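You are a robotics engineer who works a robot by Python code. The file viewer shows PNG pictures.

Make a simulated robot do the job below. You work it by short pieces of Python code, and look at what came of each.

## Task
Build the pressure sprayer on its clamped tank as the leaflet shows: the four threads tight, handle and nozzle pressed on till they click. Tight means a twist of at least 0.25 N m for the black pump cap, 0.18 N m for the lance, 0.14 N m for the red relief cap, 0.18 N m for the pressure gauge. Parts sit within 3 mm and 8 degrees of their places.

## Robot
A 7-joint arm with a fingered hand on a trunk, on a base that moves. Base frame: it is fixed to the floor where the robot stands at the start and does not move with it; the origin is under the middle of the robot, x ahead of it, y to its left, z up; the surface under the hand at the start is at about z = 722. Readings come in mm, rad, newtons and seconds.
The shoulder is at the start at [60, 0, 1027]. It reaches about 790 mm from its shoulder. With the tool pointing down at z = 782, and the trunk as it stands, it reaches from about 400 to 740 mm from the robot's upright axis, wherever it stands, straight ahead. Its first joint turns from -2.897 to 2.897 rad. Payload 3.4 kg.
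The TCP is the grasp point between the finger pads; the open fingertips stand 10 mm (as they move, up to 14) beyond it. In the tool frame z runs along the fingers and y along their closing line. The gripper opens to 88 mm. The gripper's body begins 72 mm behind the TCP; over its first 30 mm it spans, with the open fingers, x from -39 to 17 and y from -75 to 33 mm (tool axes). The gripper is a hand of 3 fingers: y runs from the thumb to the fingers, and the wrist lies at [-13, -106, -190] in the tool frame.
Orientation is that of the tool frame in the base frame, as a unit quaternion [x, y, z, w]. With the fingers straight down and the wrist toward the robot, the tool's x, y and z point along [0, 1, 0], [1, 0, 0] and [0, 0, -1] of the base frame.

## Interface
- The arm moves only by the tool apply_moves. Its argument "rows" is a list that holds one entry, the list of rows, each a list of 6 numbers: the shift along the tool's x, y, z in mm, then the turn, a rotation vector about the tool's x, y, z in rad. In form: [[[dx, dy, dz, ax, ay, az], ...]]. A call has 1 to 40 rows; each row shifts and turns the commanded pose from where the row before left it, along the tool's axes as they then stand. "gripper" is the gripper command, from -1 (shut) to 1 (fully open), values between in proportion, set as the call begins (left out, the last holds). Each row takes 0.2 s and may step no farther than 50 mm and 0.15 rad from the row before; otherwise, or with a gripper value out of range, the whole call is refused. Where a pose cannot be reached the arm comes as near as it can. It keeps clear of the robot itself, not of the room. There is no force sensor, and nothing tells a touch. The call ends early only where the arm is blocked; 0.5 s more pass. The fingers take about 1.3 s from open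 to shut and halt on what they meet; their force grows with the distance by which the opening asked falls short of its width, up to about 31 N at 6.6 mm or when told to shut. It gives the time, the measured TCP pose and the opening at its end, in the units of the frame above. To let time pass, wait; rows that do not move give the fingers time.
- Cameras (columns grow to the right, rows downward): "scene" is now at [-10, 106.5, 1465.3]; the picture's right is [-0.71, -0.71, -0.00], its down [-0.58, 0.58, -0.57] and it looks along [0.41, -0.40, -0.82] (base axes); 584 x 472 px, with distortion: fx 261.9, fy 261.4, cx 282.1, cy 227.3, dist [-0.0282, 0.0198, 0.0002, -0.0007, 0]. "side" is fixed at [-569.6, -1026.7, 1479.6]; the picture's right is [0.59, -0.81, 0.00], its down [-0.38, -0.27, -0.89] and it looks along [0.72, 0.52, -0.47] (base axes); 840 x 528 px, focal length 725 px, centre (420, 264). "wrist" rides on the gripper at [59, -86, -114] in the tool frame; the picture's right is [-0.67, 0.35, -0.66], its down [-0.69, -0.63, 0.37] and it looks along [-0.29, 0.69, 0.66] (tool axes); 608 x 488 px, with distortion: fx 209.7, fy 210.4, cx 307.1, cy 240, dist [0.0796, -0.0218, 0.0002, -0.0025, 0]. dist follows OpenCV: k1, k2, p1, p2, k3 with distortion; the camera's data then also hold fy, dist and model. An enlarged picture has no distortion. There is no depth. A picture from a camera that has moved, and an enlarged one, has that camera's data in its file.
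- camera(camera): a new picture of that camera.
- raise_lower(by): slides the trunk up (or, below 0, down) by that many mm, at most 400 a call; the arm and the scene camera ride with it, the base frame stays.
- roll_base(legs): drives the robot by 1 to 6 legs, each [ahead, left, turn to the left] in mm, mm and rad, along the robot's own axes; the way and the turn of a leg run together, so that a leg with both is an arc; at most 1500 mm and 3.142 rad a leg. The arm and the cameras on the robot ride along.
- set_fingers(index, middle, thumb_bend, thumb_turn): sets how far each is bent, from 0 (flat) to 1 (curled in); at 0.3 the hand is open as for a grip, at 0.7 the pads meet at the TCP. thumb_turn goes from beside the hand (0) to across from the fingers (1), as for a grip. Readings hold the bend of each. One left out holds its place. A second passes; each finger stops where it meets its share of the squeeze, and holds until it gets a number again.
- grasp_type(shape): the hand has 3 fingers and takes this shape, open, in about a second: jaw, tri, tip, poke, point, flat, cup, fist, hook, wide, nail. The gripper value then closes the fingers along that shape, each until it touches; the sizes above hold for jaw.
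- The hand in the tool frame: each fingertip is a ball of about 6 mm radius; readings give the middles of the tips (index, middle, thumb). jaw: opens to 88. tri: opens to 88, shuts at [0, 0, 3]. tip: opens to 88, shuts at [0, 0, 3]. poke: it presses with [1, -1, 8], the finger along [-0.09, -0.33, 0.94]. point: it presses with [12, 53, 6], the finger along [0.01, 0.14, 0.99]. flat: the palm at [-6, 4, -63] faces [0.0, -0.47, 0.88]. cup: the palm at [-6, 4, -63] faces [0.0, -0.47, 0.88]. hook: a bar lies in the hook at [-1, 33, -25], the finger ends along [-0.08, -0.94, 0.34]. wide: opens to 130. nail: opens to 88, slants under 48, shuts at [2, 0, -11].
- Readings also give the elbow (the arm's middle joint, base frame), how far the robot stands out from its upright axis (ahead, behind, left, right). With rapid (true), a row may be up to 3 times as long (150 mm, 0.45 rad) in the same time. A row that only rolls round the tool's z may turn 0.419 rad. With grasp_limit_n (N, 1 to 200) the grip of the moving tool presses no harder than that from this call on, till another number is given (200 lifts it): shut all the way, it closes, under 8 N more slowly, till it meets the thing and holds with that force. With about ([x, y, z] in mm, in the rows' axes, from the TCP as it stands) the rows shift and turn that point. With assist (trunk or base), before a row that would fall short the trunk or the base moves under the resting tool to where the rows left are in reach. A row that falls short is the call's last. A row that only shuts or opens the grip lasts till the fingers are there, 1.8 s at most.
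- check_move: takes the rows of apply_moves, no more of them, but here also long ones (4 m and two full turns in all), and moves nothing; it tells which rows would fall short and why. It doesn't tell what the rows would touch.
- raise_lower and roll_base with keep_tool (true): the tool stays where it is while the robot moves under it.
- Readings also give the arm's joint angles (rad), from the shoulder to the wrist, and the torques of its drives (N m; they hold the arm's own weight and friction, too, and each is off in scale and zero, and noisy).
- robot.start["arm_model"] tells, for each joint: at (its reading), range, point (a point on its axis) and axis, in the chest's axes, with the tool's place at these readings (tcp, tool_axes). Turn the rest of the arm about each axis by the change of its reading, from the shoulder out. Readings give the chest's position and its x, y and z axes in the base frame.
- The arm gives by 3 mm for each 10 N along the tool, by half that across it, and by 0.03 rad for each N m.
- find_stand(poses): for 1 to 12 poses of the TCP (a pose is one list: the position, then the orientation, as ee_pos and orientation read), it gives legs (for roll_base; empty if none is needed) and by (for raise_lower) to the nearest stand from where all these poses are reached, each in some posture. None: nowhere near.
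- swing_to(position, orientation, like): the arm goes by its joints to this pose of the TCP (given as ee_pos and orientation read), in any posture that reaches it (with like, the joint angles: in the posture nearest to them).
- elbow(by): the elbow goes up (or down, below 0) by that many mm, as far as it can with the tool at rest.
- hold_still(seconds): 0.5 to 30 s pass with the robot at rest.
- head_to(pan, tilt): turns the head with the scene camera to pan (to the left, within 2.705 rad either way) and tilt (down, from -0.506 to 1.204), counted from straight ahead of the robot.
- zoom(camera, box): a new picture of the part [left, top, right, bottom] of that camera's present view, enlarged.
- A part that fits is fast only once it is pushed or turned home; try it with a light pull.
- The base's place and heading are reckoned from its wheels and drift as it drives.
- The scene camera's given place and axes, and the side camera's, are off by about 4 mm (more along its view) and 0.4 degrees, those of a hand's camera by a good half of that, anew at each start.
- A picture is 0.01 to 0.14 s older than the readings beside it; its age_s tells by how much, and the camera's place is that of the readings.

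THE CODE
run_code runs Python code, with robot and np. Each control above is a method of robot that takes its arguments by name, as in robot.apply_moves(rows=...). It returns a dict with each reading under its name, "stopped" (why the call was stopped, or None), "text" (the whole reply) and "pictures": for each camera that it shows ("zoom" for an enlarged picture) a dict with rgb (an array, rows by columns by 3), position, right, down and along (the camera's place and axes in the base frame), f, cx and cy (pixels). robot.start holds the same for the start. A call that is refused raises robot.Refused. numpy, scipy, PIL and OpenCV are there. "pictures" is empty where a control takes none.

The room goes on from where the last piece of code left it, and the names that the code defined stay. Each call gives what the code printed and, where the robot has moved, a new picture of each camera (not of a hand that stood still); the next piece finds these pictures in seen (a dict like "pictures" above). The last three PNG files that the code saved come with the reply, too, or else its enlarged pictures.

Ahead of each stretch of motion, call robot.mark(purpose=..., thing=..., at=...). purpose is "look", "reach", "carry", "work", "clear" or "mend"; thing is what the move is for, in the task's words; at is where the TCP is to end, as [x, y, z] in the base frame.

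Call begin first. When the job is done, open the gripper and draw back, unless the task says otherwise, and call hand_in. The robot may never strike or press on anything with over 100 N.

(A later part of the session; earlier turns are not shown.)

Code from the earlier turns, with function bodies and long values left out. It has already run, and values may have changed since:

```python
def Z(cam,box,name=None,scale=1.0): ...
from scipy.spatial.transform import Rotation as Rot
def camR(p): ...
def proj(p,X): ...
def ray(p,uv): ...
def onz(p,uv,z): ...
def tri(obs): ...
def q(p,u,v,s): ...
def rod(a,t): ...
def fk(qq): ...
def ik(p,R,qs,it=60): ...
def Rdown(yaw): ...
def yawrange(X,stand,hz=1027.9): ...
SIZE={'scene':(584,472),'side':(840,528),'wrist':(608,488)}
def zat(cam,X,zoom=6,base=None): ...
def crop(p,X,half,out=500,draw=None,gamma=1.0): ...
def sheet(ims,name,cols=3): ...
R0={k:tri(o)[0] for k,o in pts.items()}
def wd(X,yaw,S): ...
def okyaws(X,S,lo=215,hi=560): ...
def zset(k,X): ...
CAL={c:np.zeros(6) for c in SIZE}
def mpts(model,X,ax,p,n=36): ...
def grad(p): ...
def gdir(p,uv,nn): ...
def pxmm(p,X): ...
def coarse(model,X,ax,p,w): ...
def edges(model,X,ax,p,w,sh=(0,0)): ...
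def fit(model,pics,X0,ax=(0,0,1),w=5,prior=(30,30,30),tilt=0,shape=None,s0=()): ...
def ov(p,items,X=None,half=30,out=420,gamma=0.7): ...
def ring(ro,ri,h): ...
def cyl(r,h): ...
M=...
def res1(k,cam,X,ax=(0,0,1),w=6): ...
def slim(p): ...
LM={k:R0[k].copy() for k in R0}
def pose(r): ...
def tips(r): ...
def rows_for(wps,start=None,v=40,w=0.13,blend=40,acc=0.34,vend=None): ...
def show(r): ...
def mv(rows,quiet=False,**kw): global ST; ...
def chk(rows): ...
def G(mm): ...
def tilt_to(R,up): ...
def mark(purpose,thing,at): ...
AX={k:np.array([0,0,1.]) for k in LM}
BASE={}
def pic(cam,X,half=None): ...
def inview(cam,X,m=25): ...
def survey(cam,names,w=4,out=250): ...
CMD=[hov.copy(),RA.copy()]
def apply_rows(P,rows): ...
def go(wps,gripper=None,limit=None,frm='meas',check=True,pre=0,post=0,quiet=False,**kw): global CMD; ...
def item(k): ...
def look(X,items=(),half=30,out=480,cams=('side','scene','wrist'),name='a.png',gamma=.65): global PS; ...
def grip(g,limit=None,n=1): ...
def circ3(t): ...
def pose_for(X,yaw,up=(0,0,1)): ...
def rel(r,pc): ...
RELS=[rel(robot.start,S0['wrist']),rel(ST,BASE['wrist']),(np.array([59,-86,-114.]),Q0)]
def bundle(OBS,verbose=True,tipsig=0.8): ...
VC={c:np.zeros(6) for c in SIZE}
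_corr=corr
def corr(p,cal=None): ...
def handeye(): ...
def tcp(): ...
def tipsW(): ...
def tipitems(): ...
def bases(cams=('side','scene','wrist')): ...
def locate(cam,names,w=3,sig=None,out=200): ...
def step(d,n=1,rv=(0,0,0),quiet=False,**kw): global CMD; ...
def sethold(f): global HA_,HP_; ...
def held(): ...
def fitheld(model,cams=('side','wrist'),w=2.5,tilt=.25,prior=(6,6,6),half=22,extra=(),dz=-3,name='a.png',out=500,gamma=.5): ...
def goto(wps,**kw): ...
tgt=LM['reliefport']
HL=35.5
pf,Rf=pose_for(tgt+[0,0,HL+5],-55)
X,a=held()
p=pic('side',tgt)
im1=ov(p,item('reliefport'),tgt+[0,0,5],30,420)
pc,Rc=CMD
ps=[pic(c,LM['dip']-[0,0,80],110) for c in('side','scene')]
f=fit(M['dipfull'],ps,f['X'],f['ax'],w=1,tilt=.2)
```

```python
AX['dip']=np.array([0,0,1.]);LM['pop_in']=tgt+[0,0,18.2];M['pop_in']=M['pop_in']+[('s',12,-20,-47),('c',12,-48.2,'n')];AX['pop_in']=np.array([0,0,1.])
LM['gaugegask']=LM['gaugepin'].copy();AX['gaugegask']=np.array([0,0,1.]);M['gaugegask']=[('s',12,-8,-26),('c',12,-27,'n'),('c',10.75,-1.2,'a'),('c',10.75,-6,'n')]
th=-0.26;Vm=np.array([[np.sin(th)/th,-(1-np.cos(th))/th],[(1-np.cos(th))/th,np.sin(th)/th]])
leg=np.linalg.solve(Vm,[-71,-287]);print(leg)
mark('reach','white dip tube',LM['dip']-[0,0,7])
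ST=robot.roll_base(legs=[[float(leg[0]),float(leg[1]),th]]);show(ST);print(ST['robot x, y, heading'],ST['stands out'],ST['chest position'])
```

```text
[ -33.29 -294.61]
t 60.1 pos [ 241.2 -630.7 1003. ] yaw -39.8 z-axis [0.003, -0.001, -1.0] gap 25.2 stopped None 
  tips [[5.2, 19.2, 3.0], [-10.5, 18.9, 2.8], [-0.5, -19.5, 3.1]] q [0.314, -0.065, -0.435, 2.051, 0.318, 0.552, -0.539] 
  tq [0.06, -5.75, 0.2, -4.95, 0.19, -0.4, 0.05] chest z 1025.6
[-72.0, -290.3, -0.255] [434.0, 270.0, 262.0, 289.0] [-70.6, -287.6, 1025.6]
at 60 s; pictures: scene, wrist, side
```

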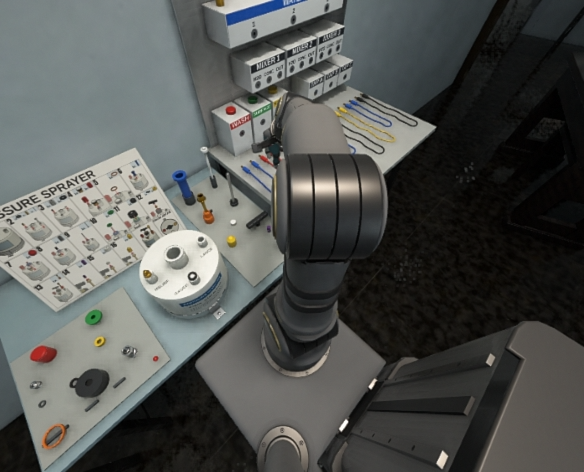

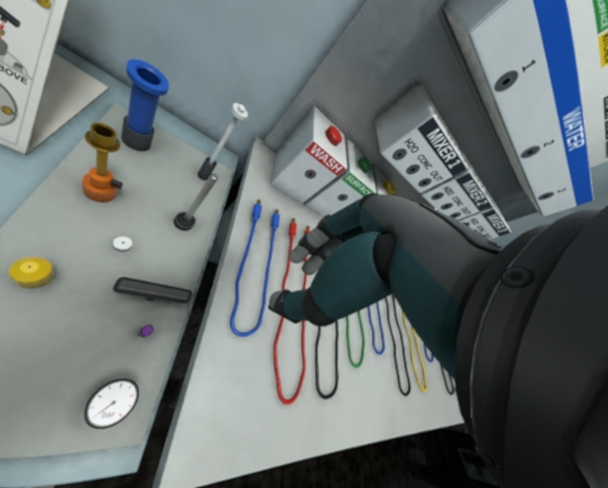

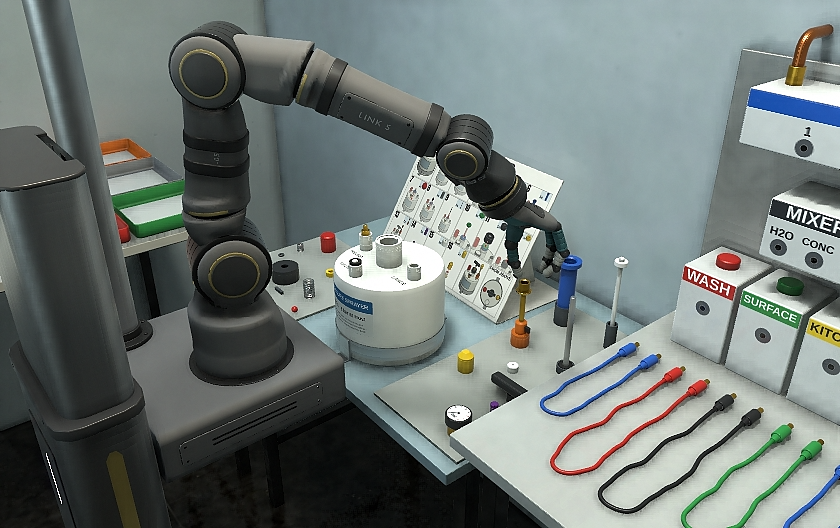

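```python
bases()
L=locate('scene',['gaugegask','pop_in','neck','lanceport','barrel','dip','lance_top','disc','ball','spL_top','yring_top','green','cap_top','red_top','spS_top','oring'],w=12,sig=(8,.02),out=170)
L2=locate('wrist',['barrel','dip','lance_top','disc','filter','gauge'],w=12,sig=(8,.02),out=170)
sheet(L+L2,'a.png',8)
for c in('scene','wrist'):
    a=corr(BASE[c]);b=_corr(BASE[c],CAL[c]);Rd=camR(a).T@camR(b);print(c,a['position']-b['position'],np.degrees(Rot.from_matrix(Rd).as_rotvec()))
p,R=tcp();pr,Rr=pose(ST);print(p-pr,np.degrees(Rot.from_matrix(R@Rr.T).as_rotvec()))
```

```text
locate scene [ 0.48 -0.64  0.8 ] [-0.01 -0.18 -0.26] {'gaugegask': 0.44, 'pop_in': 0.19, 'neck': 0.06, 'lanceport': 0.11, 'barrel': 0.18, 'dip': 0.17, 'lance_top': 0.13, 'disc': 0.16, 'ball': 0.16, 'spL_top': 0.12, 'yring_top': 0.24, 'green': 0.04, 'cap_top': 0.05, 'red_top': 0.22, 'spS_top': 0.03, 'oring': 0.07}
locate wrist [2.28 1.19 1.16] [ 0.28 -0.15 -0.2 ] {'barrel': 0.06, 'dip': 0.06, 'lance_top': 0.03, 'disc': 0.01, 'filter': 0.02, 'gauge': 0.03}
scene [ 0.08 -1.09 -0.29] [-0.01 -0.01 -0.32]
wrist [-0.36 -2.25  1.3 ] [-0.05  0.06 -0.28]
[-1.79 -2.82  0.29] [-0.02  0.05 -0.37]
at 60 s; pictures: a.png
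```

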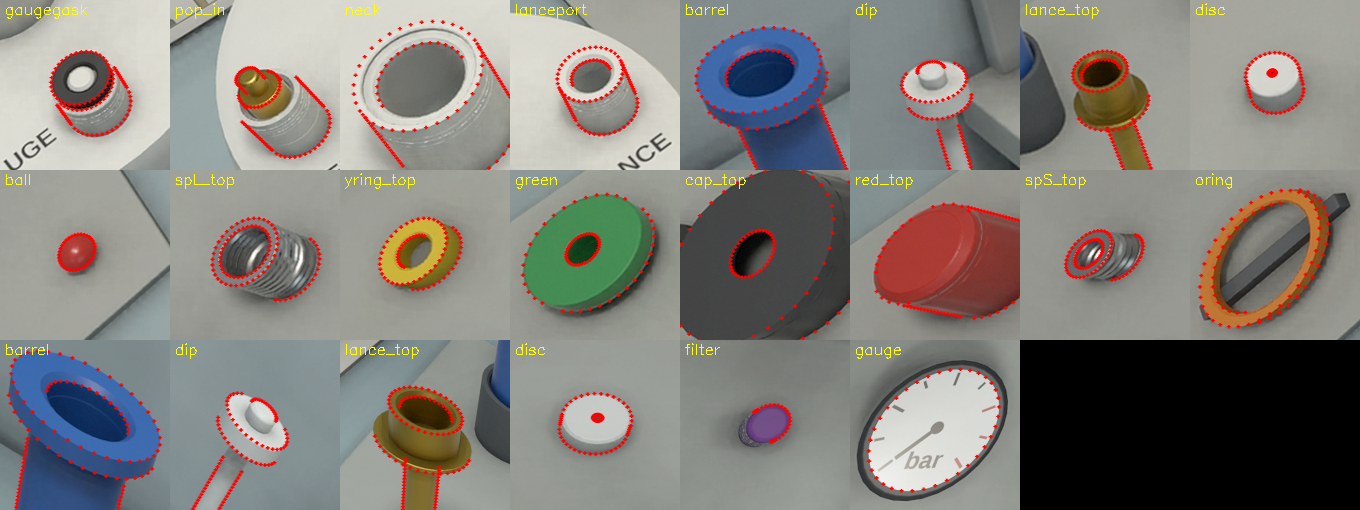

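```python
ODR=Rot.from_euler('z',np.radians(-0.32)).as_matrix();pr,_=pose(ST);ODT=pr+[-2.0,-2.8,0]-ODR@pr
def pose(r):return ODR@np.array(r['ee_pos'],float)+ODT,ODR@Rot.from_quat(r['orientation']).as_matrix()
def odo(p,cam):
    p['cam']=cam
    if cam!='side':
        p['position']=ODR@p['position']+ODT
        for k in('right','down','along'):p[k]=ODR@p[k]
    return p
def zat(cam,X,zoom,b):
    uv=proj(b,X)[0];W,H=SIZE[cam];w,h=W/zoom/2,H/zoom/2
    u=np.clip(uv[0],w,W-w-1);v=np.clip(uv[1],h,H-h-1)
    return odo(robot.zoom(camera=cam,box=[float(u-w),float(v-h),float(u+w),float(v+h)])['pictures']['zoom'],cam)
def bases(cams=('side','scene','wrist')):
    for c in cams:
        BASE[c]=odo(robot.camera(camera=c)['pictures'][c],c)
        if c!='side':VC[c]=np.zeros(6)
    if 'wrist' in cams:
        RELS.append(rel(ST,BASE['wrist']));t,Q=handeye();p,R=pose(ST);b=BASE['wrist'];Rr=camR(b)
        VC['wrist']=np.r_[Rr@(p+R@t-b['position']),Rot.from_matrix(Q@R.T@Rr.T).as_rotvec()]-CAL['wrist']
bases()
locate('scene',['pop_in','neck','lanceport','barrel','dip','lance_top','disc','ball','spL_top','yring_top','green','spS_top'])
locate('wrist',['barrel','dip','lance_top','disc','filter','gauge'])
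p,R=tcp();CMD=[p.copy(),R.copy()];print(p-pose(ST)[0])
ALL=('side','scene','wrist')
def meas(model,X,dz,half,cams=ALL,ax=(0,0,1),w=2,tilt=0,s0=(),out=330,prior=(10,10,10)):
    ps=[pic(c,np.array(X)+[0,0,dz],half) for c in cams]
    f=fit(model,ps,X,ax,w=w,tilt=tilt,s0=s0,prior=prior);f=fit(model,ps,f['X'],f['ax'],w=1,tilt=tilt,s0=f['s'],prior=prior)
    print(f['X'],f['ax'].round(4).tolist(),f['s'],'inl %.2f'%f['inl']);return f,[ov(p,f,f['X']+[0,0,dz],half,out) for p in ps]
f,A=meas(M['dipfull'],LM['dip'],-85,105,tilt=.2,out=400);AX['dip']=f['ax'];LM['dip']=f['X']
M['barrelfull']=M['barrel']+[('s',15.5,-60,-80)]
f,B_=meas(M['barrelfull'],LM['barrel'],-60,80,tilt=.2,out=400);AX['barrel']=f['ax'];LM['barrel']=f['X']
M['rod']=[('c',5,-1,'f'),('s',5,-2,-60),('s',5,-60,-120)]
f,C_=meas(M['rod'],R0['rod']+[6.5,-1,-5],-72,90,tilt=.2,w=5,out=400);AX['rod']=f['ax'];LM['rod']=f['X']
sheet(A+B_+C_,'a.png')
```

```text
locate scene [0.5  0.05 0.38] [0.01 0.02 0.01] {'pop_in': 0.02, 'neck': 0.15, 'lanceport': 0.15, 'barrel': 0.07, 'dip': 0.07, 'lance_top': 0.2, 'disc': 0.11, 'ball': 0.04, 'spL_top': 0.1, 'yring_top': 0.02, 'green': 0.05, 'spS_top': 0.06}
locate wrist [ 0.11 -0.1  -0.11] [ 0.01 -0.03 -0.02] {'barrel': 0.14, 'dip': 0.09, 'lance_top': 0.07, 'disc': 0.04, 'filter': 0.01, 'gauge': 0.01}
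[ 0.   -0.04  0.22]
[ 527.04 -661.    910.27] [-0.0041, -0.0013, 1.0] [] inl 0.77
[ 557.24 -554.94  859.72] [0.008, 0.0012, 1.0] [] inl 0.75
[ 411.66 -628.58  875.76] [-0.0004, 0.0008, 1.0] [] inl 0.96
at 60 s; pictures: a.png
```

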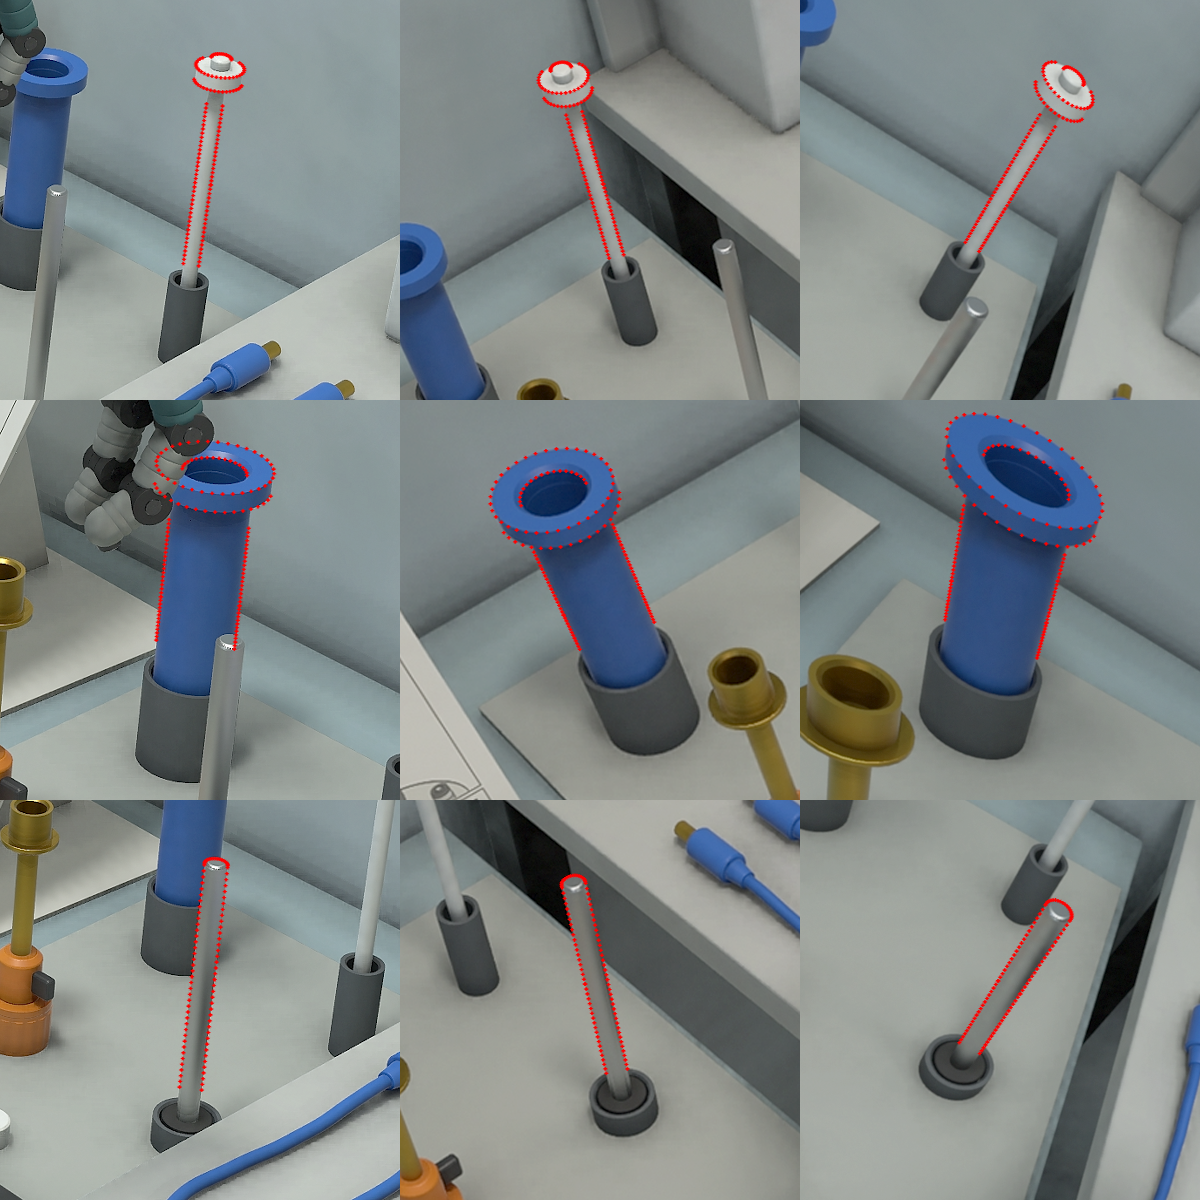

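```python
f,A=meas(lambda r,h,h2:[('c',6,0,(120,240)),('c',r,-h2,(-100,100)),('s',r+.2,-h2-4,-h+3),('c',r,-h,'n')],R0['nozzle']+[5,-1,-5],-16,28,w=4,s0=(14,35,9));LM['nozzle']=f['X'];M['nozzle']=f['model'];AX['nozzle']=np.array([0,0,1.])
f,B_=meas(lambda r,h,r2,h2:[('c',18.2,0,'a'),('s',r,-2.5,-13),('c',r,-h,'n'),('c',r2,-h2,'n')],LM['gauge'],-16,32,cams=('side','scene','wrist'),s0=(21,15,16,38),prior=(.5,.5,.5));M['gaugefull']=f['model']
f,C_=meas(lambda r,h:[('c',r,-.8,'f'),('s',r,-2,-h+1),('c',r,-h,'n')],LM['filter'],-12,22,s0=(6.5,23.5),prior=(.5,.5,.5));M['filterfull']=f['model']
f,D_=meas(lambda r,h,h2,r3:[('c',r,-h,'n'),('c',r,-h2,(-110,110)),('s',r+.3,-h2-6,-h+3),('s',r3,-h2+3,-h2+17)],LM['lance_top'],-112,34,s0=(17,129.7,105,11),prior=(.5,.5,.5));M['lancenut']=f['model']
sheet(A+B_+C_+D_,'a.png',6)
Xh=np.array([290,-590,755.]);HPICS=[crop(pic(c,Xh,60),Xh,60,520,gamma=.55) for c in ALL];sheet(HPICS,'b.png')
```

```text
Traceback (most recent call last):
  File "code47", line 2, in <module>
    f,A=meas(lambda r,h,h2:[('c',6,0,(120,240)),('c',r,-h2,(-100,100)),('s',r+.2,-h2-4,-h+3),('c',r,-h,'n')],R0['nozzle']+[5,-1,-5],-16,28,w=4,s0=(14,35,9));LM['nozzle']=f['X'];M['nozzle']=f['model'];AX['nozzle']=np.array([0,0,1.])
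        ~~~~^^^^^^^^^^^^^^^^^^^^^^^^^^^^^^^^^^^^^^^^^^^^^^^^^^^^^^^^^^^^^^^^^^^^^^^^^^^^^^^^^^^^^^^^^^^^^^^^^^^^^^^^^^^^^^^^^^^^^^^^^^^^^^^^^^^^^^^^^^^^^^^^
  File "code46", line 28, in meas
    f=fit(model,ps,X,ax,w=w,tilt=tilt,s0=s0,prior=prior);f=fit(model,ps,f['X'],f['ax'],w=1,tilt=tilt,s0=f['s'],prior=prior)
  File "code13", line 66, in fit
    o=least_squares(res,x,loss='soft_l1' if it<2 else 'cauchy',x_scale=np.r_[1,1,1,.02,.02,np.ones(len(s0))],max_nfev=25);x=o.x
  File "code13", line 65, in res
    return np.concatenate([((mpts(*un(x,p),p)[0]-e)*nn).sum(1)*wt/0.6 for p,(e,nn,wt) in zip(pics,E)]+[x[:3]/np.array(prior)*3,x[3:5]/max(tilt,1e-5)*3,(x[5:]-s0)/3])
                             ~~~~~~~~~~~~~~~~~~~^~
ValueError: operands could not be broadcast together with shapes (88,2) (74,2)
at 60 s; pictures: 398_zoom.png, 399_zoom.png, 400_zoom.png
```

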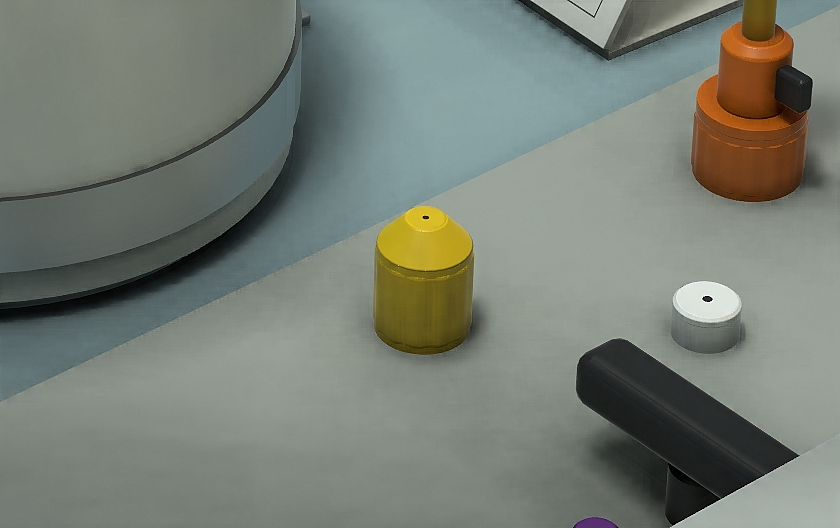

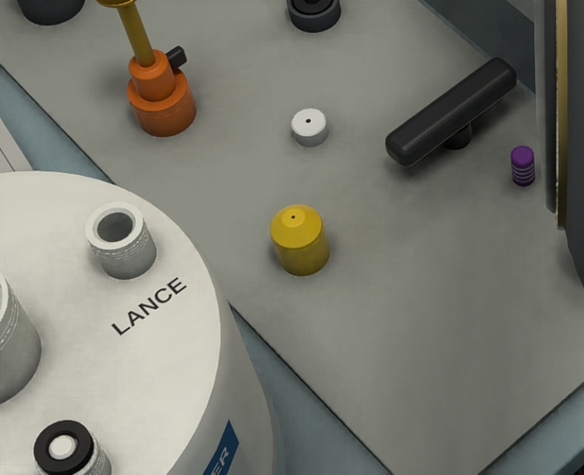

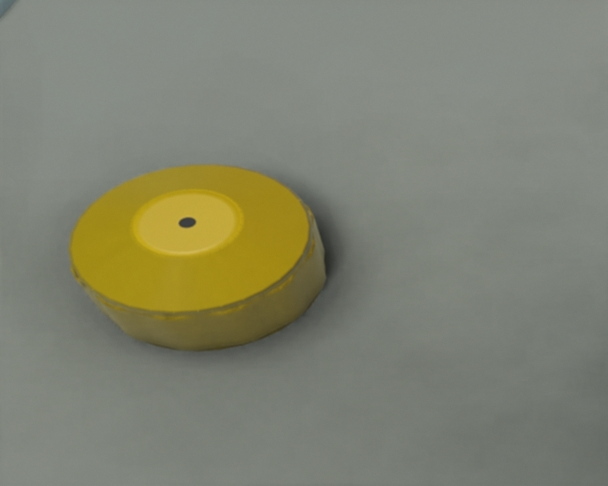

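```python
def mpts(model,X,ax,p,n=36):
    X=np.array(X,float);ax=np.array(ax,float)/np.linalg.norm(ax);P=[];T=[]
    for f in model:
        zc=f[2] if f[0]!='s' else (f[2]+f[3])/2
        v=p['position']-(X+ax*zc);h=v-ax*(v@ax);D=np.linalg.norm(h);e1=h/D;e2=np.cross(ax,e1)
        t0=np.arccos(min(1,f[1]/D))
        if f[0]=='c':
            if f[3]=='a':t=np.linspace(0,2*np.pi,n,endpoint=False)
            elif f[3]=='n':t=np.linspace(-t0*.9,t0*.9,n//2)
            elif f[3]=='f':t=np.linspace(t0,2*np.pi-t0,n//2)
            else:t=np.radians(np.linspace(f[3][0],f[3][1],max(4,int(n*abs(f[3][1]-f[3][0])/360))))
            P.append(X+ax*f[2]+f[1]*(np.outer(np.cos(t),e1)+np.outer(np.sin(t),e2)));T.append(np.outer(-np.sin(t),e1)+np.outer(np.cos(t),e2))
        elif f[0]=='s':
            m=12
            for sg in((-1,1) if len(f)<5 else (f[4],)):
                P.append(X+np.outer(np.linspace(f[2],f[3],m),ax)+f[1]*(np.cos(t0)*e1+sg*np.sin(t0)*e2));T.append(np.tile(ax,(m,1)))
        elif f[0]=='b':
            w=v/np.linalg.norm(v);a1=np.cross(w,[0.1,0.2,1]);a1/=np.linalg.norm(a1);a2=np.cross(w,a1);t=np.linspace(0,2*np.pi,n,endpoint=False)
            P.append(X+ax*f[2]+f[1]*(np.outer(np.cos(t),a1)+np.outer(np.sin(t),a2)));T.append(np.outer(-np.sin(t),a1)+np.outer(np.cos(t),a2))
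    P=np.vstack(P);T=np.vstack(T);uv=proj(p,P);t2=proj(p,P+T*.1)-uv;t2/=np.linalg.norm(t2,axis=1)[:,None]+1e-12
    return uv,np.c_[-t2[:,1],t2[:,0]]
f,A=meas(lambda r,h,h2:[('c',1,0,'a'),('c',r,-h2,(-100,100)),('s',r+.2,-h2-4,-h+3),('c',r,-h,'n')],R0['nozzle']+[5,-1,-5],-16,28,w=3,s0=(14,35,9),out=260);LM['nozzle']=f['X'];M['nozzle']=f['model'];AX['nozzle']=np.array([0,0,1.])
f,B_=meas(lambda r,h,r2,h2:[('c',18.2,0,'a'),('s',r,-2.5,-13),('c',r,-h,'n'),('c',r2,-h2,'n')],LM['gauge'],-16,32,s0=(21,15,16,38),prior=(.5,.5,.5),out=260,w=1);M['gaugefull']=f['model']
f,C_=meas(lambda r,h:[('c',r,-.8,'f'),('s',r,-2,-h+1),('c',r,-h,'n')],LM['filter'],-12,22,s0=(6.5,23.5),prior=(.5,.5,.5),out=260,w=1);M['filterfull']=f['model']
f,D_=meas(lambda r,h,h2,r3:[('c',r,-h,'n'),('c',r,-h2,(-110,110)),('s',r+.3,-h2-6,-h+3),('s',r3,-h2+3,-h2+17)],LM['lance_top'],-112,34,s0=(17,129.7,105,11),prior=(.5,.5,.5),out=260,w=1);M['lancenut']=f['model']
sheet(A+B_+C_+D_,'a.png',6)
Xh=np.array([290,-590,755.]);HPICS=[crop(pic(c,Xh,60),Xh,60,520,gamma=.55) for c in ALL];sheet(HPICS,'b.png')
```

```text
[ 314.68 -485.24  763.95] [-0.0, -0.0, 1.0] [14.08 38.    8.28] inl 0.84
[ 169.17 -565.24  763.96] [0.0, 0.0, 1.0] [20.83 15.94 16.33 39.25] inl 0.74
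[ 236.94 -589.01  749.7 ] [-0.0, -0.0, 1.0] [ 6.46 22.77] inl 0.94
[ 441.44 -522.74  855.94] [-0.0, 0.0, 1.0] [ 16.99 130.11 104.37  11.05] inl 0.88
at 60 s; pictures: a.png, b.png
```

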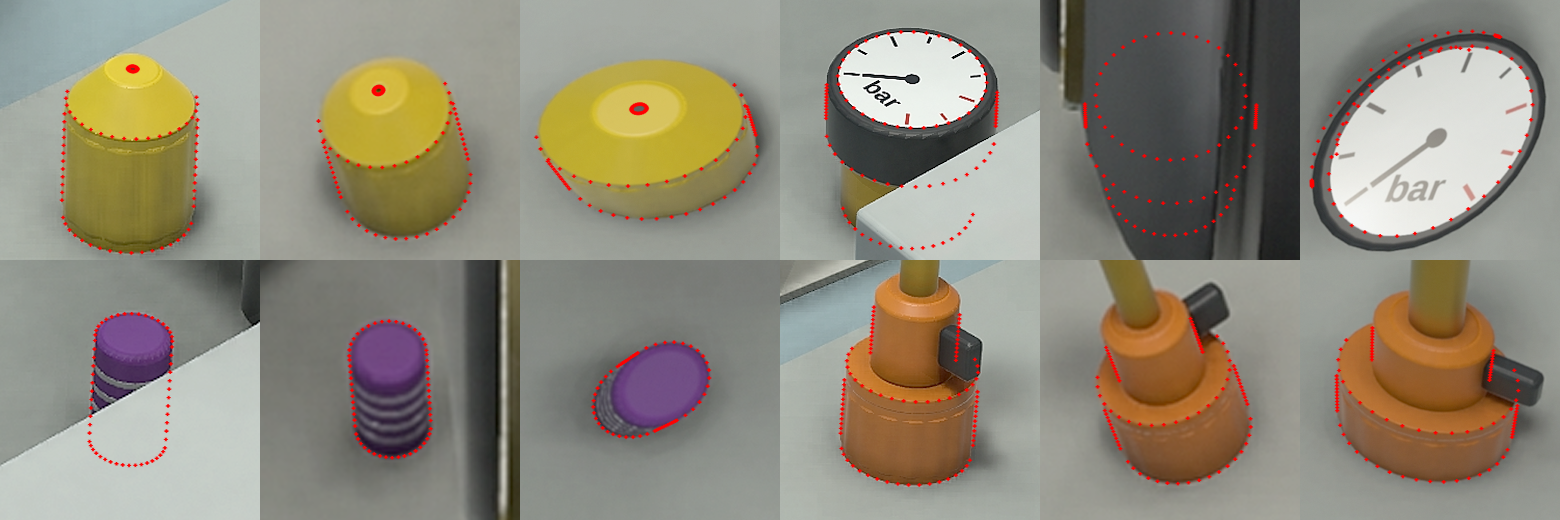

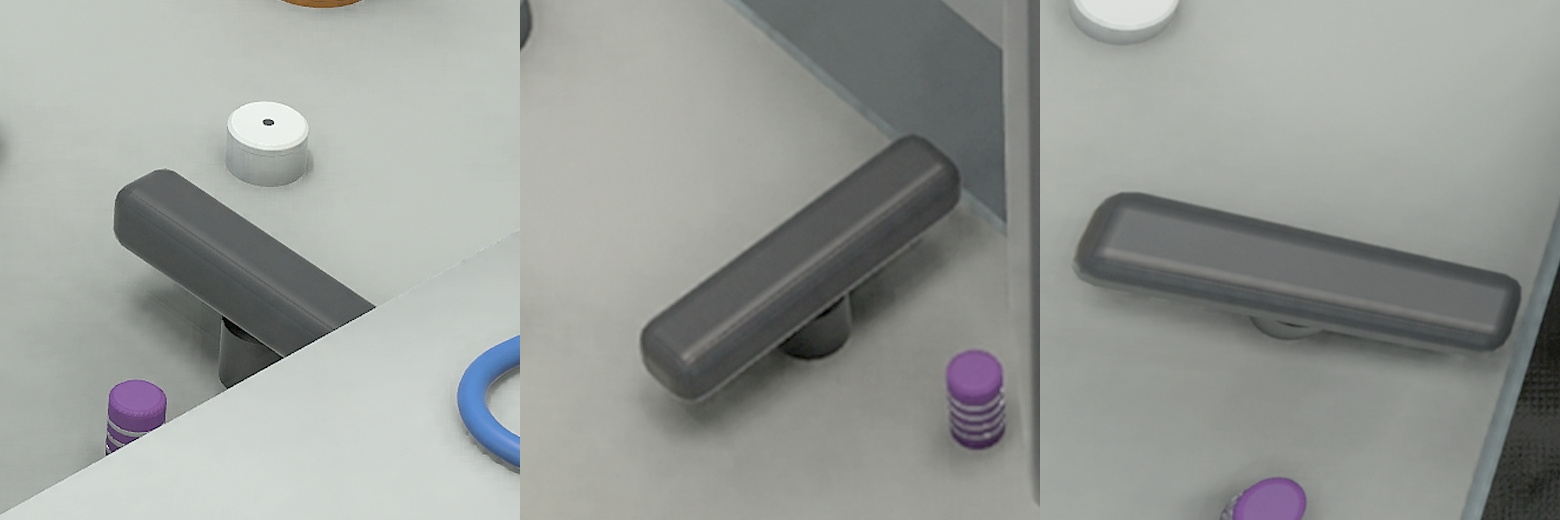

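```python
R1=Rdown(-36);D=LM['dip'];g=D+[0,0,-6.8]-R1@[-2.0,.7,0]
mark('reach','white dip tube',g)
go([(g+[-25,5,70],R1),(g+[0,0,30],R1),(g,R1)],frm='cmd',gripper=G(36),blend=[60,15],vend=.18)
bases();locate('wrist',['barrel','lance_top','rod'])
p,R=tcp();print(R.T@(D-p))
look(D-[0,0,10],[item('dip')]+tipitems(),32,out=420)
```

```text
t 63.1 pos [ 527.36 -659.31  902.2 ] yaw -36.3 z-axis [-0.003, -0.004, -1.0] gap 33.7 stopped None 
  tips [[4.6, 24.0, 2.6], [-9.8, 24.0, 3.7], [-0.4, -23.7, 3.0]] q [0.185, 0.976, -0.307, 0.902, 0.325, 0.651, -0.103] 
  tq [0.45, -14.81, -1.03, -4.72, 0.11, -0.57, 0.01] chest z 1026.3
  rows 12 meas-goal [-0.29 -0.34 -1.27] [-0.21  0.15 -0.32] meas-cmd [-0.28 -0.35 -1.27] [-0.21  0.15 -0.32]
locate wrist [ 0.17 -0.25 -0.48] [-0.27  0.06  0.05] {'barrel': 0.43, 'lance_top': 0.21}
[-2.29  0.39 -7.44]
at 63 s; pictures: scene, wrist, side, a.png
```

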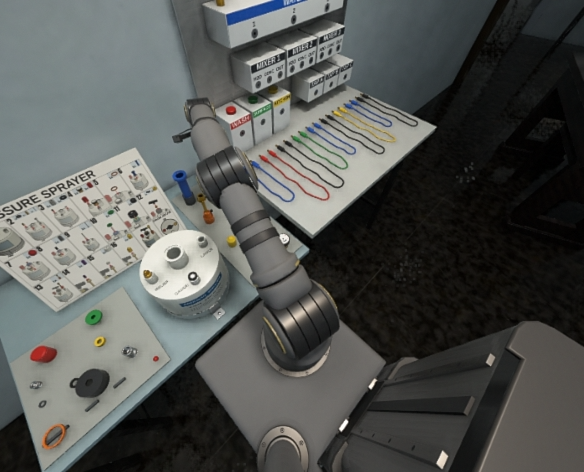

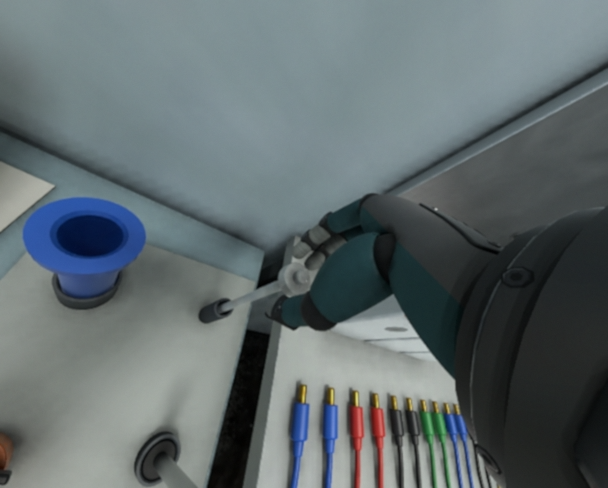

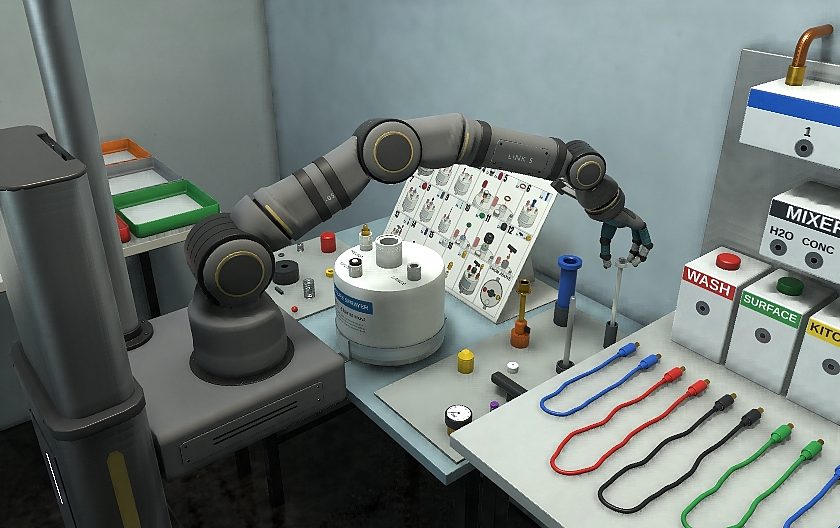

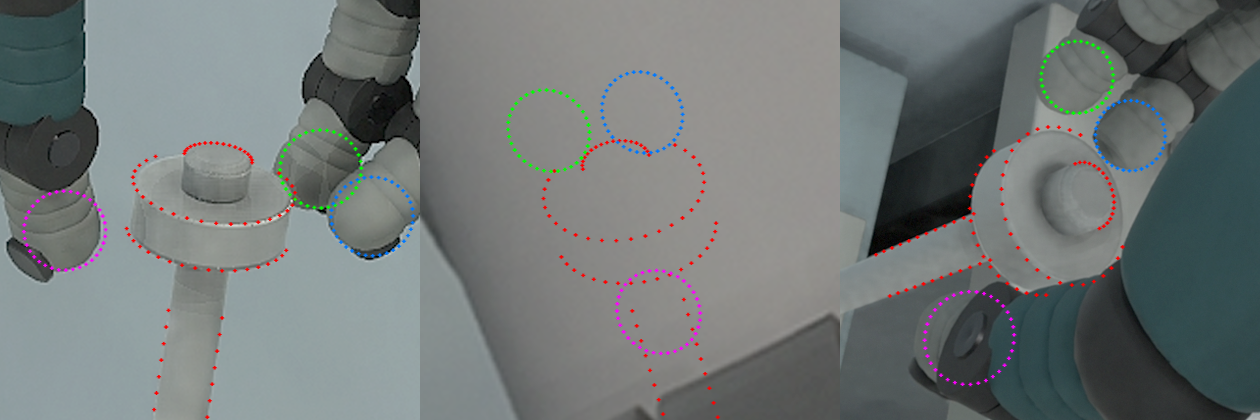

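```python
grip(-1,10)
mark('carry','white dip tube',LM['lanceport']+[0,0,8])
pc,Rc=CMD
go([(pc+[0,0,62],Rc)],frm='cmd',v=18,acc=.4,vend=.5)
bases();locate('wrist',['barrel','lance_top'])
p,R=tcp();HP_=np.array([-2.3,.5,-7.4]);HA_=np.array([0,0,-1.])
X,a=held();PS={c:pic(c,X-[0,0,90],105) for c in('side','wrist')}
M['diptube']=M['dipfull']+[('s',3.7,-125,-160)]
f=fitheld(M['diptube'],dz=-92,half=105,out=600,w=4,tilt=.1)
p=pic('side',X-[0,0,175]);sheet([ov(p,f,f['X']-f['ax']*172,25,400)],'b.png')
```

```text
t 64.5 pos [ 527.36 -659.41  902.2 ] yaw -36.3 z-axis [-0.001, -0.003, -1.0] gap 16.8 stopped None 
  tips [[4.6, 14.7, 4.5], [-10.0, 16.3, 3.6], [0.0, -12.7, 1.8]] q [0.185, 0.976, -0.307, 0.902, 0.325, 0.651, -0.103] 
  tq [0.19, -15.06, -1.25, -4.92, 0.08, -0.51, 0.05] chest z 1026.3
t 66.2 pos [ 527.96 -659.01  964.4 ] yaw -36.3 z-axis [-0.003, -0.004, -1.0] gap 15.7 stopped None 
  tips [[6.1, 14.2, 3.1], [-10.1, 16.0, 2.8], [0.0, -12.7, 1.8]] q [0.195, 0.941, -0.326, 0.761, 0.304, 0.824, -0.07] 
  tq [0.57, -15.28, -0.87, -4.96, 0.12, -0.56, 0.02] chest z 1026.3
  rows 5 meas-goal [ 0.32 -0.05 -1.07] [-0.21  0.15 -0.32] meas-cmd [ 0.32 -0.05 -1.07] [-0.21  0.15 -0.32]
locate wrist [ 0.04 -0.65  0.08] [-0.05 -0.02 -0.05] {'barrel': 0.05}
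in hand [-2.81  1.8  -7.78] [0.005, 0.018, -1.0] inl 0.79
world [ 528.53 -662.28  972.46] [0.019, -0.004, 1.0]
at 66 s; pictures: scene, wrist, side, a.png, b.png
```

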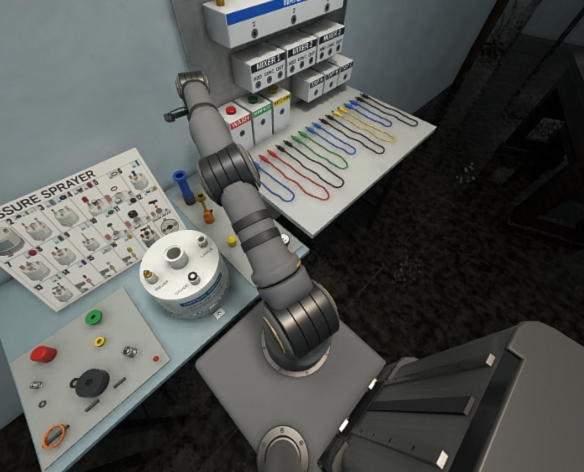

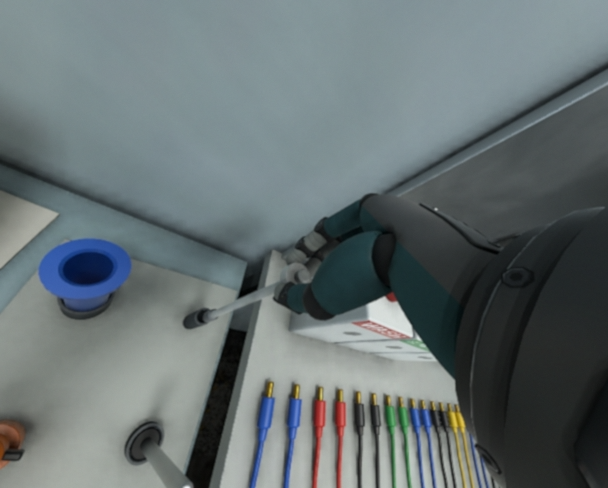

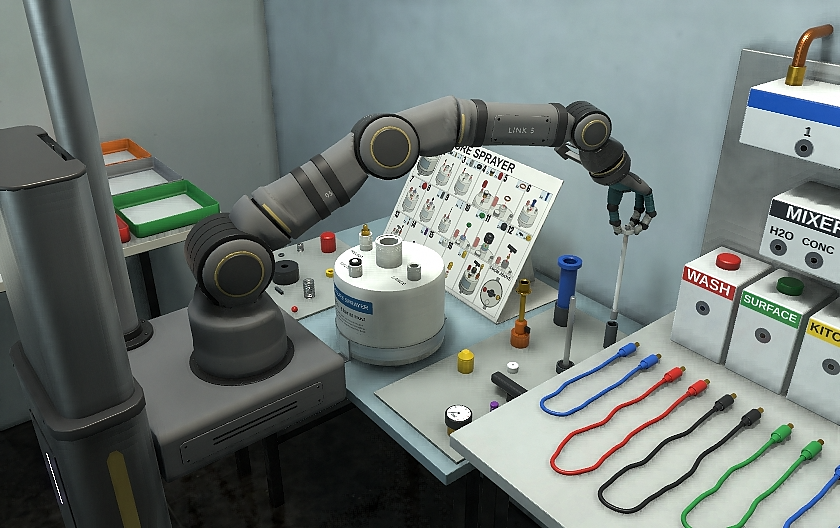

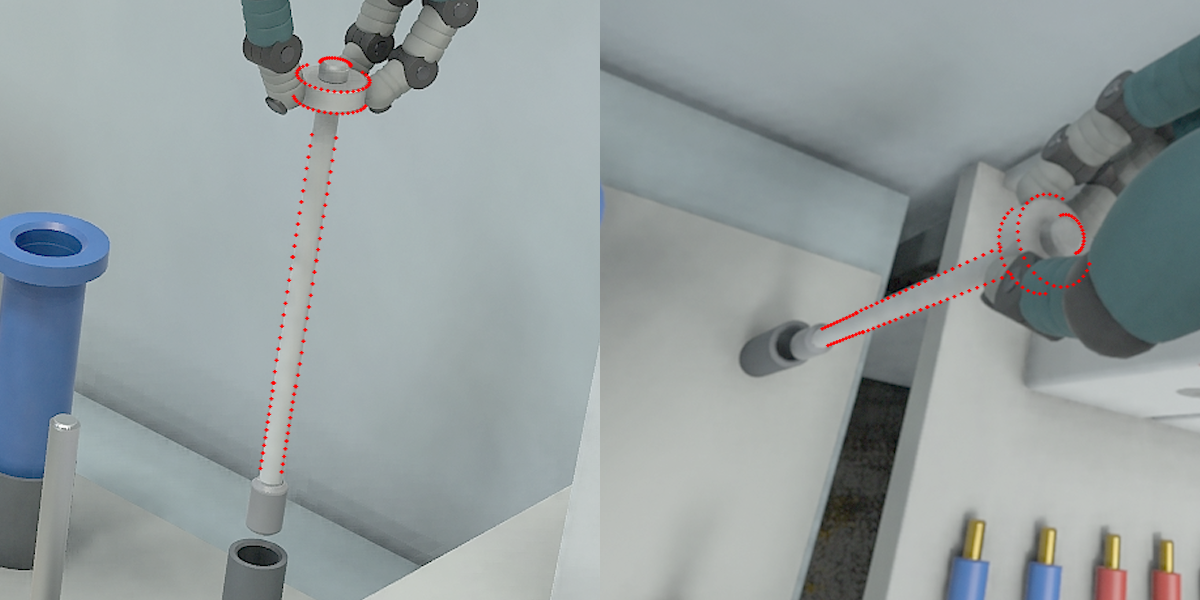

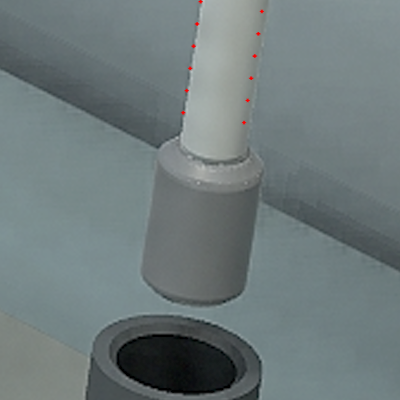

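```python
M['diptube']=[('c',5,-1,'f'),('c',12,-6,(-130,130)),('c',12,-14,'n'),('s',4,-28,-90),('s',4,-90,-150),('s',6.5,-168,-182),('s',6.5,-169,-181),('c',5.6,-184,(-60,60))]
f=fitheld(M['diptube'],dz=-92,half=105,out=600,w=1,tilt=.1)
tgt=LM['lanceport'];HL=184
pf,Rf=pose_for(tgt+[0,0,HL+6],-55)
go([((490,-618,1065),Rdown(-39)),((370,-465,1120),Rdown(-50)),(pf+[0,0,25],Rf),(pf,Rf)],frm='cmd',blend=[45,50,20],v=34,vend=.2)
bases();locate('wrist',['neck','pop_in','gaugegask','lanceport'])
X,a=held();PS={c:pic(c,X-[0,0,95],110) for c in('side','scene','wrist')}
f=fitheld(M['diptube'],dz=-100,half=115,extra=[item('lanceport')],w=4,tilt=.1);print('bottom-target',f['X']-f['ax']*HL-tgt)
sheet([ov(pic(c,tgt+[0,0,5],28),[f,item('lanceport')],tgt+[0,0,5],28,420) for c in ALL],'b.png')
```

```text
in hand [-2.87  1.47 -7.74] [0.005, 0.013, -1.0] inl 0.83
world [ 528.23 -662.15  972.41] [0.015, -0.001, 1.0]
t 69.9 pos [ 304.82 -378.66 1086.9 ] yaw -54.9 z-axis [0.009, -0.003, -1.0] gap 16.1 stopped None 
  tips [[5.4, 13.7, 2.7], [-10.1, 16.0, 2.8], [0.0, -12.7, 1.8]] q [-0.527, -0.398, -0.187, 2.084, -0.684, 1.162, 1.227] 
  tq [0.32, -2.95, 0.44, -4.8, -0.35, -0.3, 0.04] chest z 1026.4
  rows 16 meas-goal [-0.53  1.14 -0.27] [0.29 0.12 0.07] meas-cmd [-0.53  1.14 -0.27] [0.29 0.12 0.07]
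locate wrist [ 0.97 -0.11 -0.26] [ 0.02 -0.05 -0.01] {'neck': 0.27, 'gaugegask': 0.4, 'lanceport': 0.26}
in hand [-3.79  1.45 -7.48] [0.001, 0.014, -1.0] inl 0.79
world [ 302.11 -382.54 1095.29] [-0.0, -0.007, 1.0]
bottom-target [-1.62  1.34  6.38]
at 70 s; pictures: scene, wrist, side, a.png, b.png
```

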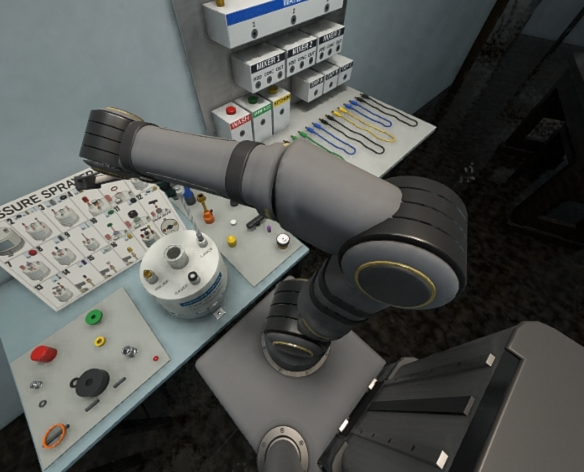

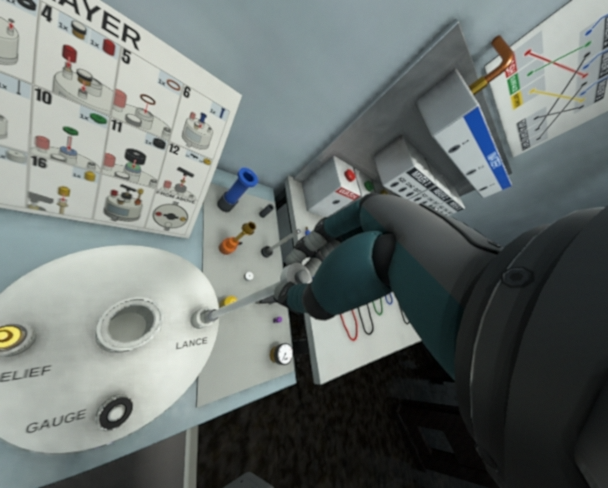

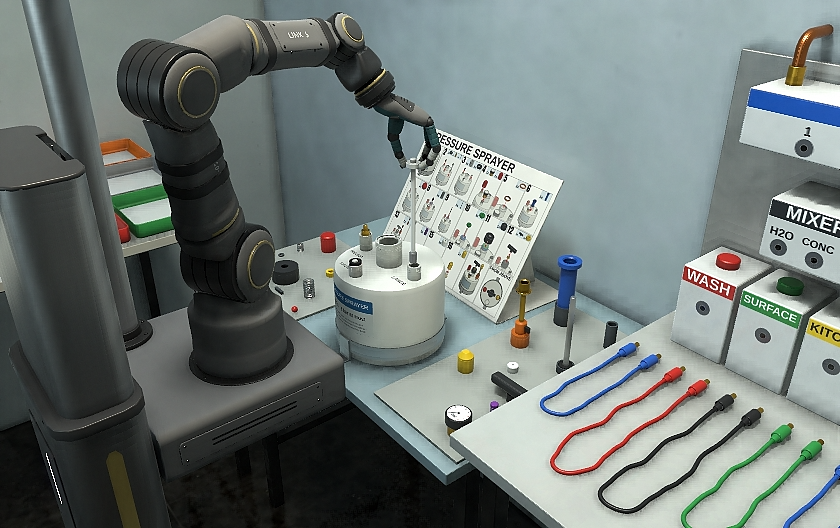

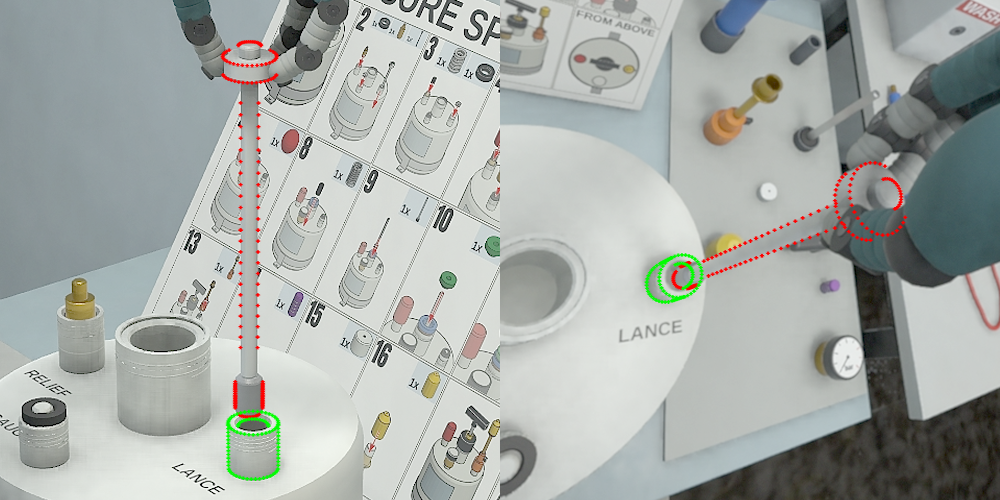

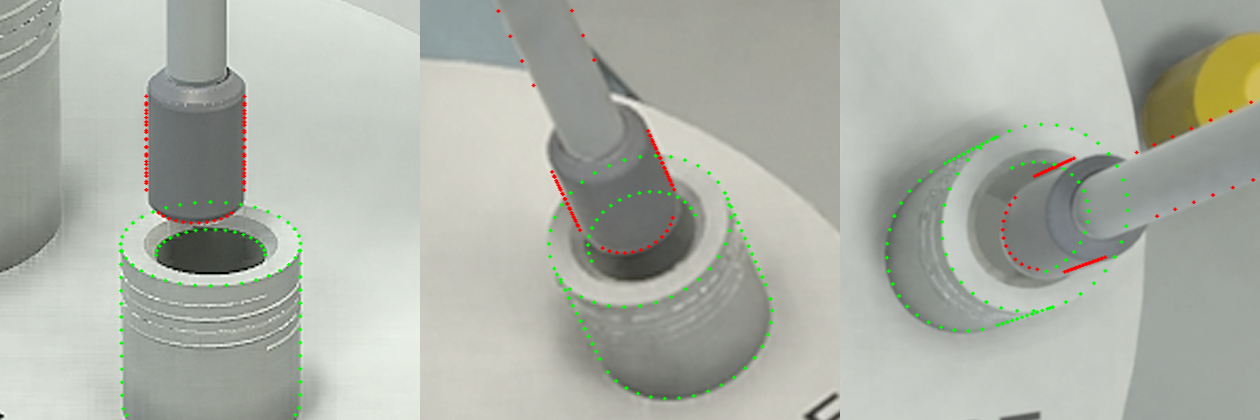

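```python
d=tgt-(f['X']-f['ax']*HL);pc,Rc=CMD;top0=f['X'].copy()
go([(pc+[d[0],d[1],-2],Rc),(pc+[d[0],d[1],-22],Rc)],frm='cmd',v=6,blend=1,acc=.35,vend=1)
bases(('side',));X=top0+[d[0],d[1],-22];p=pic('side',X-[0,0,90],105)
g=fit(M['dipfull'],p,X,f['ax'],w=3,tilt=.05,prior=(2,2,4));e=g['X']-X;print(e,g['ax'],g['inl'])
assert abs(e[2])<1.5 and np.hypot(*g['ax'][:2])<.03
h=tgt+[0,0,14.6]-top0
go([(pc+[d[0],d[1],-45],Rc),(pc+[h[0],h[1],-150],Rc),(pc+h,Rc)],frm='cmd',v=24,blend=15,acc=.35,vend=.16)
bases();locate('wrist',['neck','gaugegask'])
look(tgt+[0,0,4],[dict(X=tgt+[0,0,14],ax=(0,0,1),model=M['dip'][:3]),item('lanceport')],26,cams=('side','wrist'))
```

```text
t 71.4 pos [ 307.41 -381.68 1065.7 ] yaw -54.9 z-axis [0.009, -0.003, -1.0] gap 16.0 stopped None 
  tips [[5.4, 13.7, 2.7], [-10.1, 16.0, 2.8], [0.0, -12.7, 1.8]] q [-0.513, -0.384, -0.187, 2.143, -0.702, 1.098, 1.265] 
  tq [0.35, -2.37, 0.59, -4.79, -0.39, -0.29, 0.11] chest z 1026.4
  rows 5 meas-goal [ 0.43 -0.54  0.53] [0.29 0.12 0.07] meas-cmd [ 0.43 -0.54  0.53] [0.29 0.12 0.07]
[ 0.39 -0.13  0.22] [-0.04 -0.03  1.  ] 0.7090909090909091
Traceback (most recent call last):
  File "code52", line 6, in <module>
    assert abs(e[2])<1.5 and np.hypot(*g['ax'][:2])<.03
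           ^^^^^^^^^^^^^^^^^^^^^^^^^^^^^^^^^^^^^^^^^^^^
AssertionError
at 71 s; pictures: scene, wrist, side, 456_zoom.png
```

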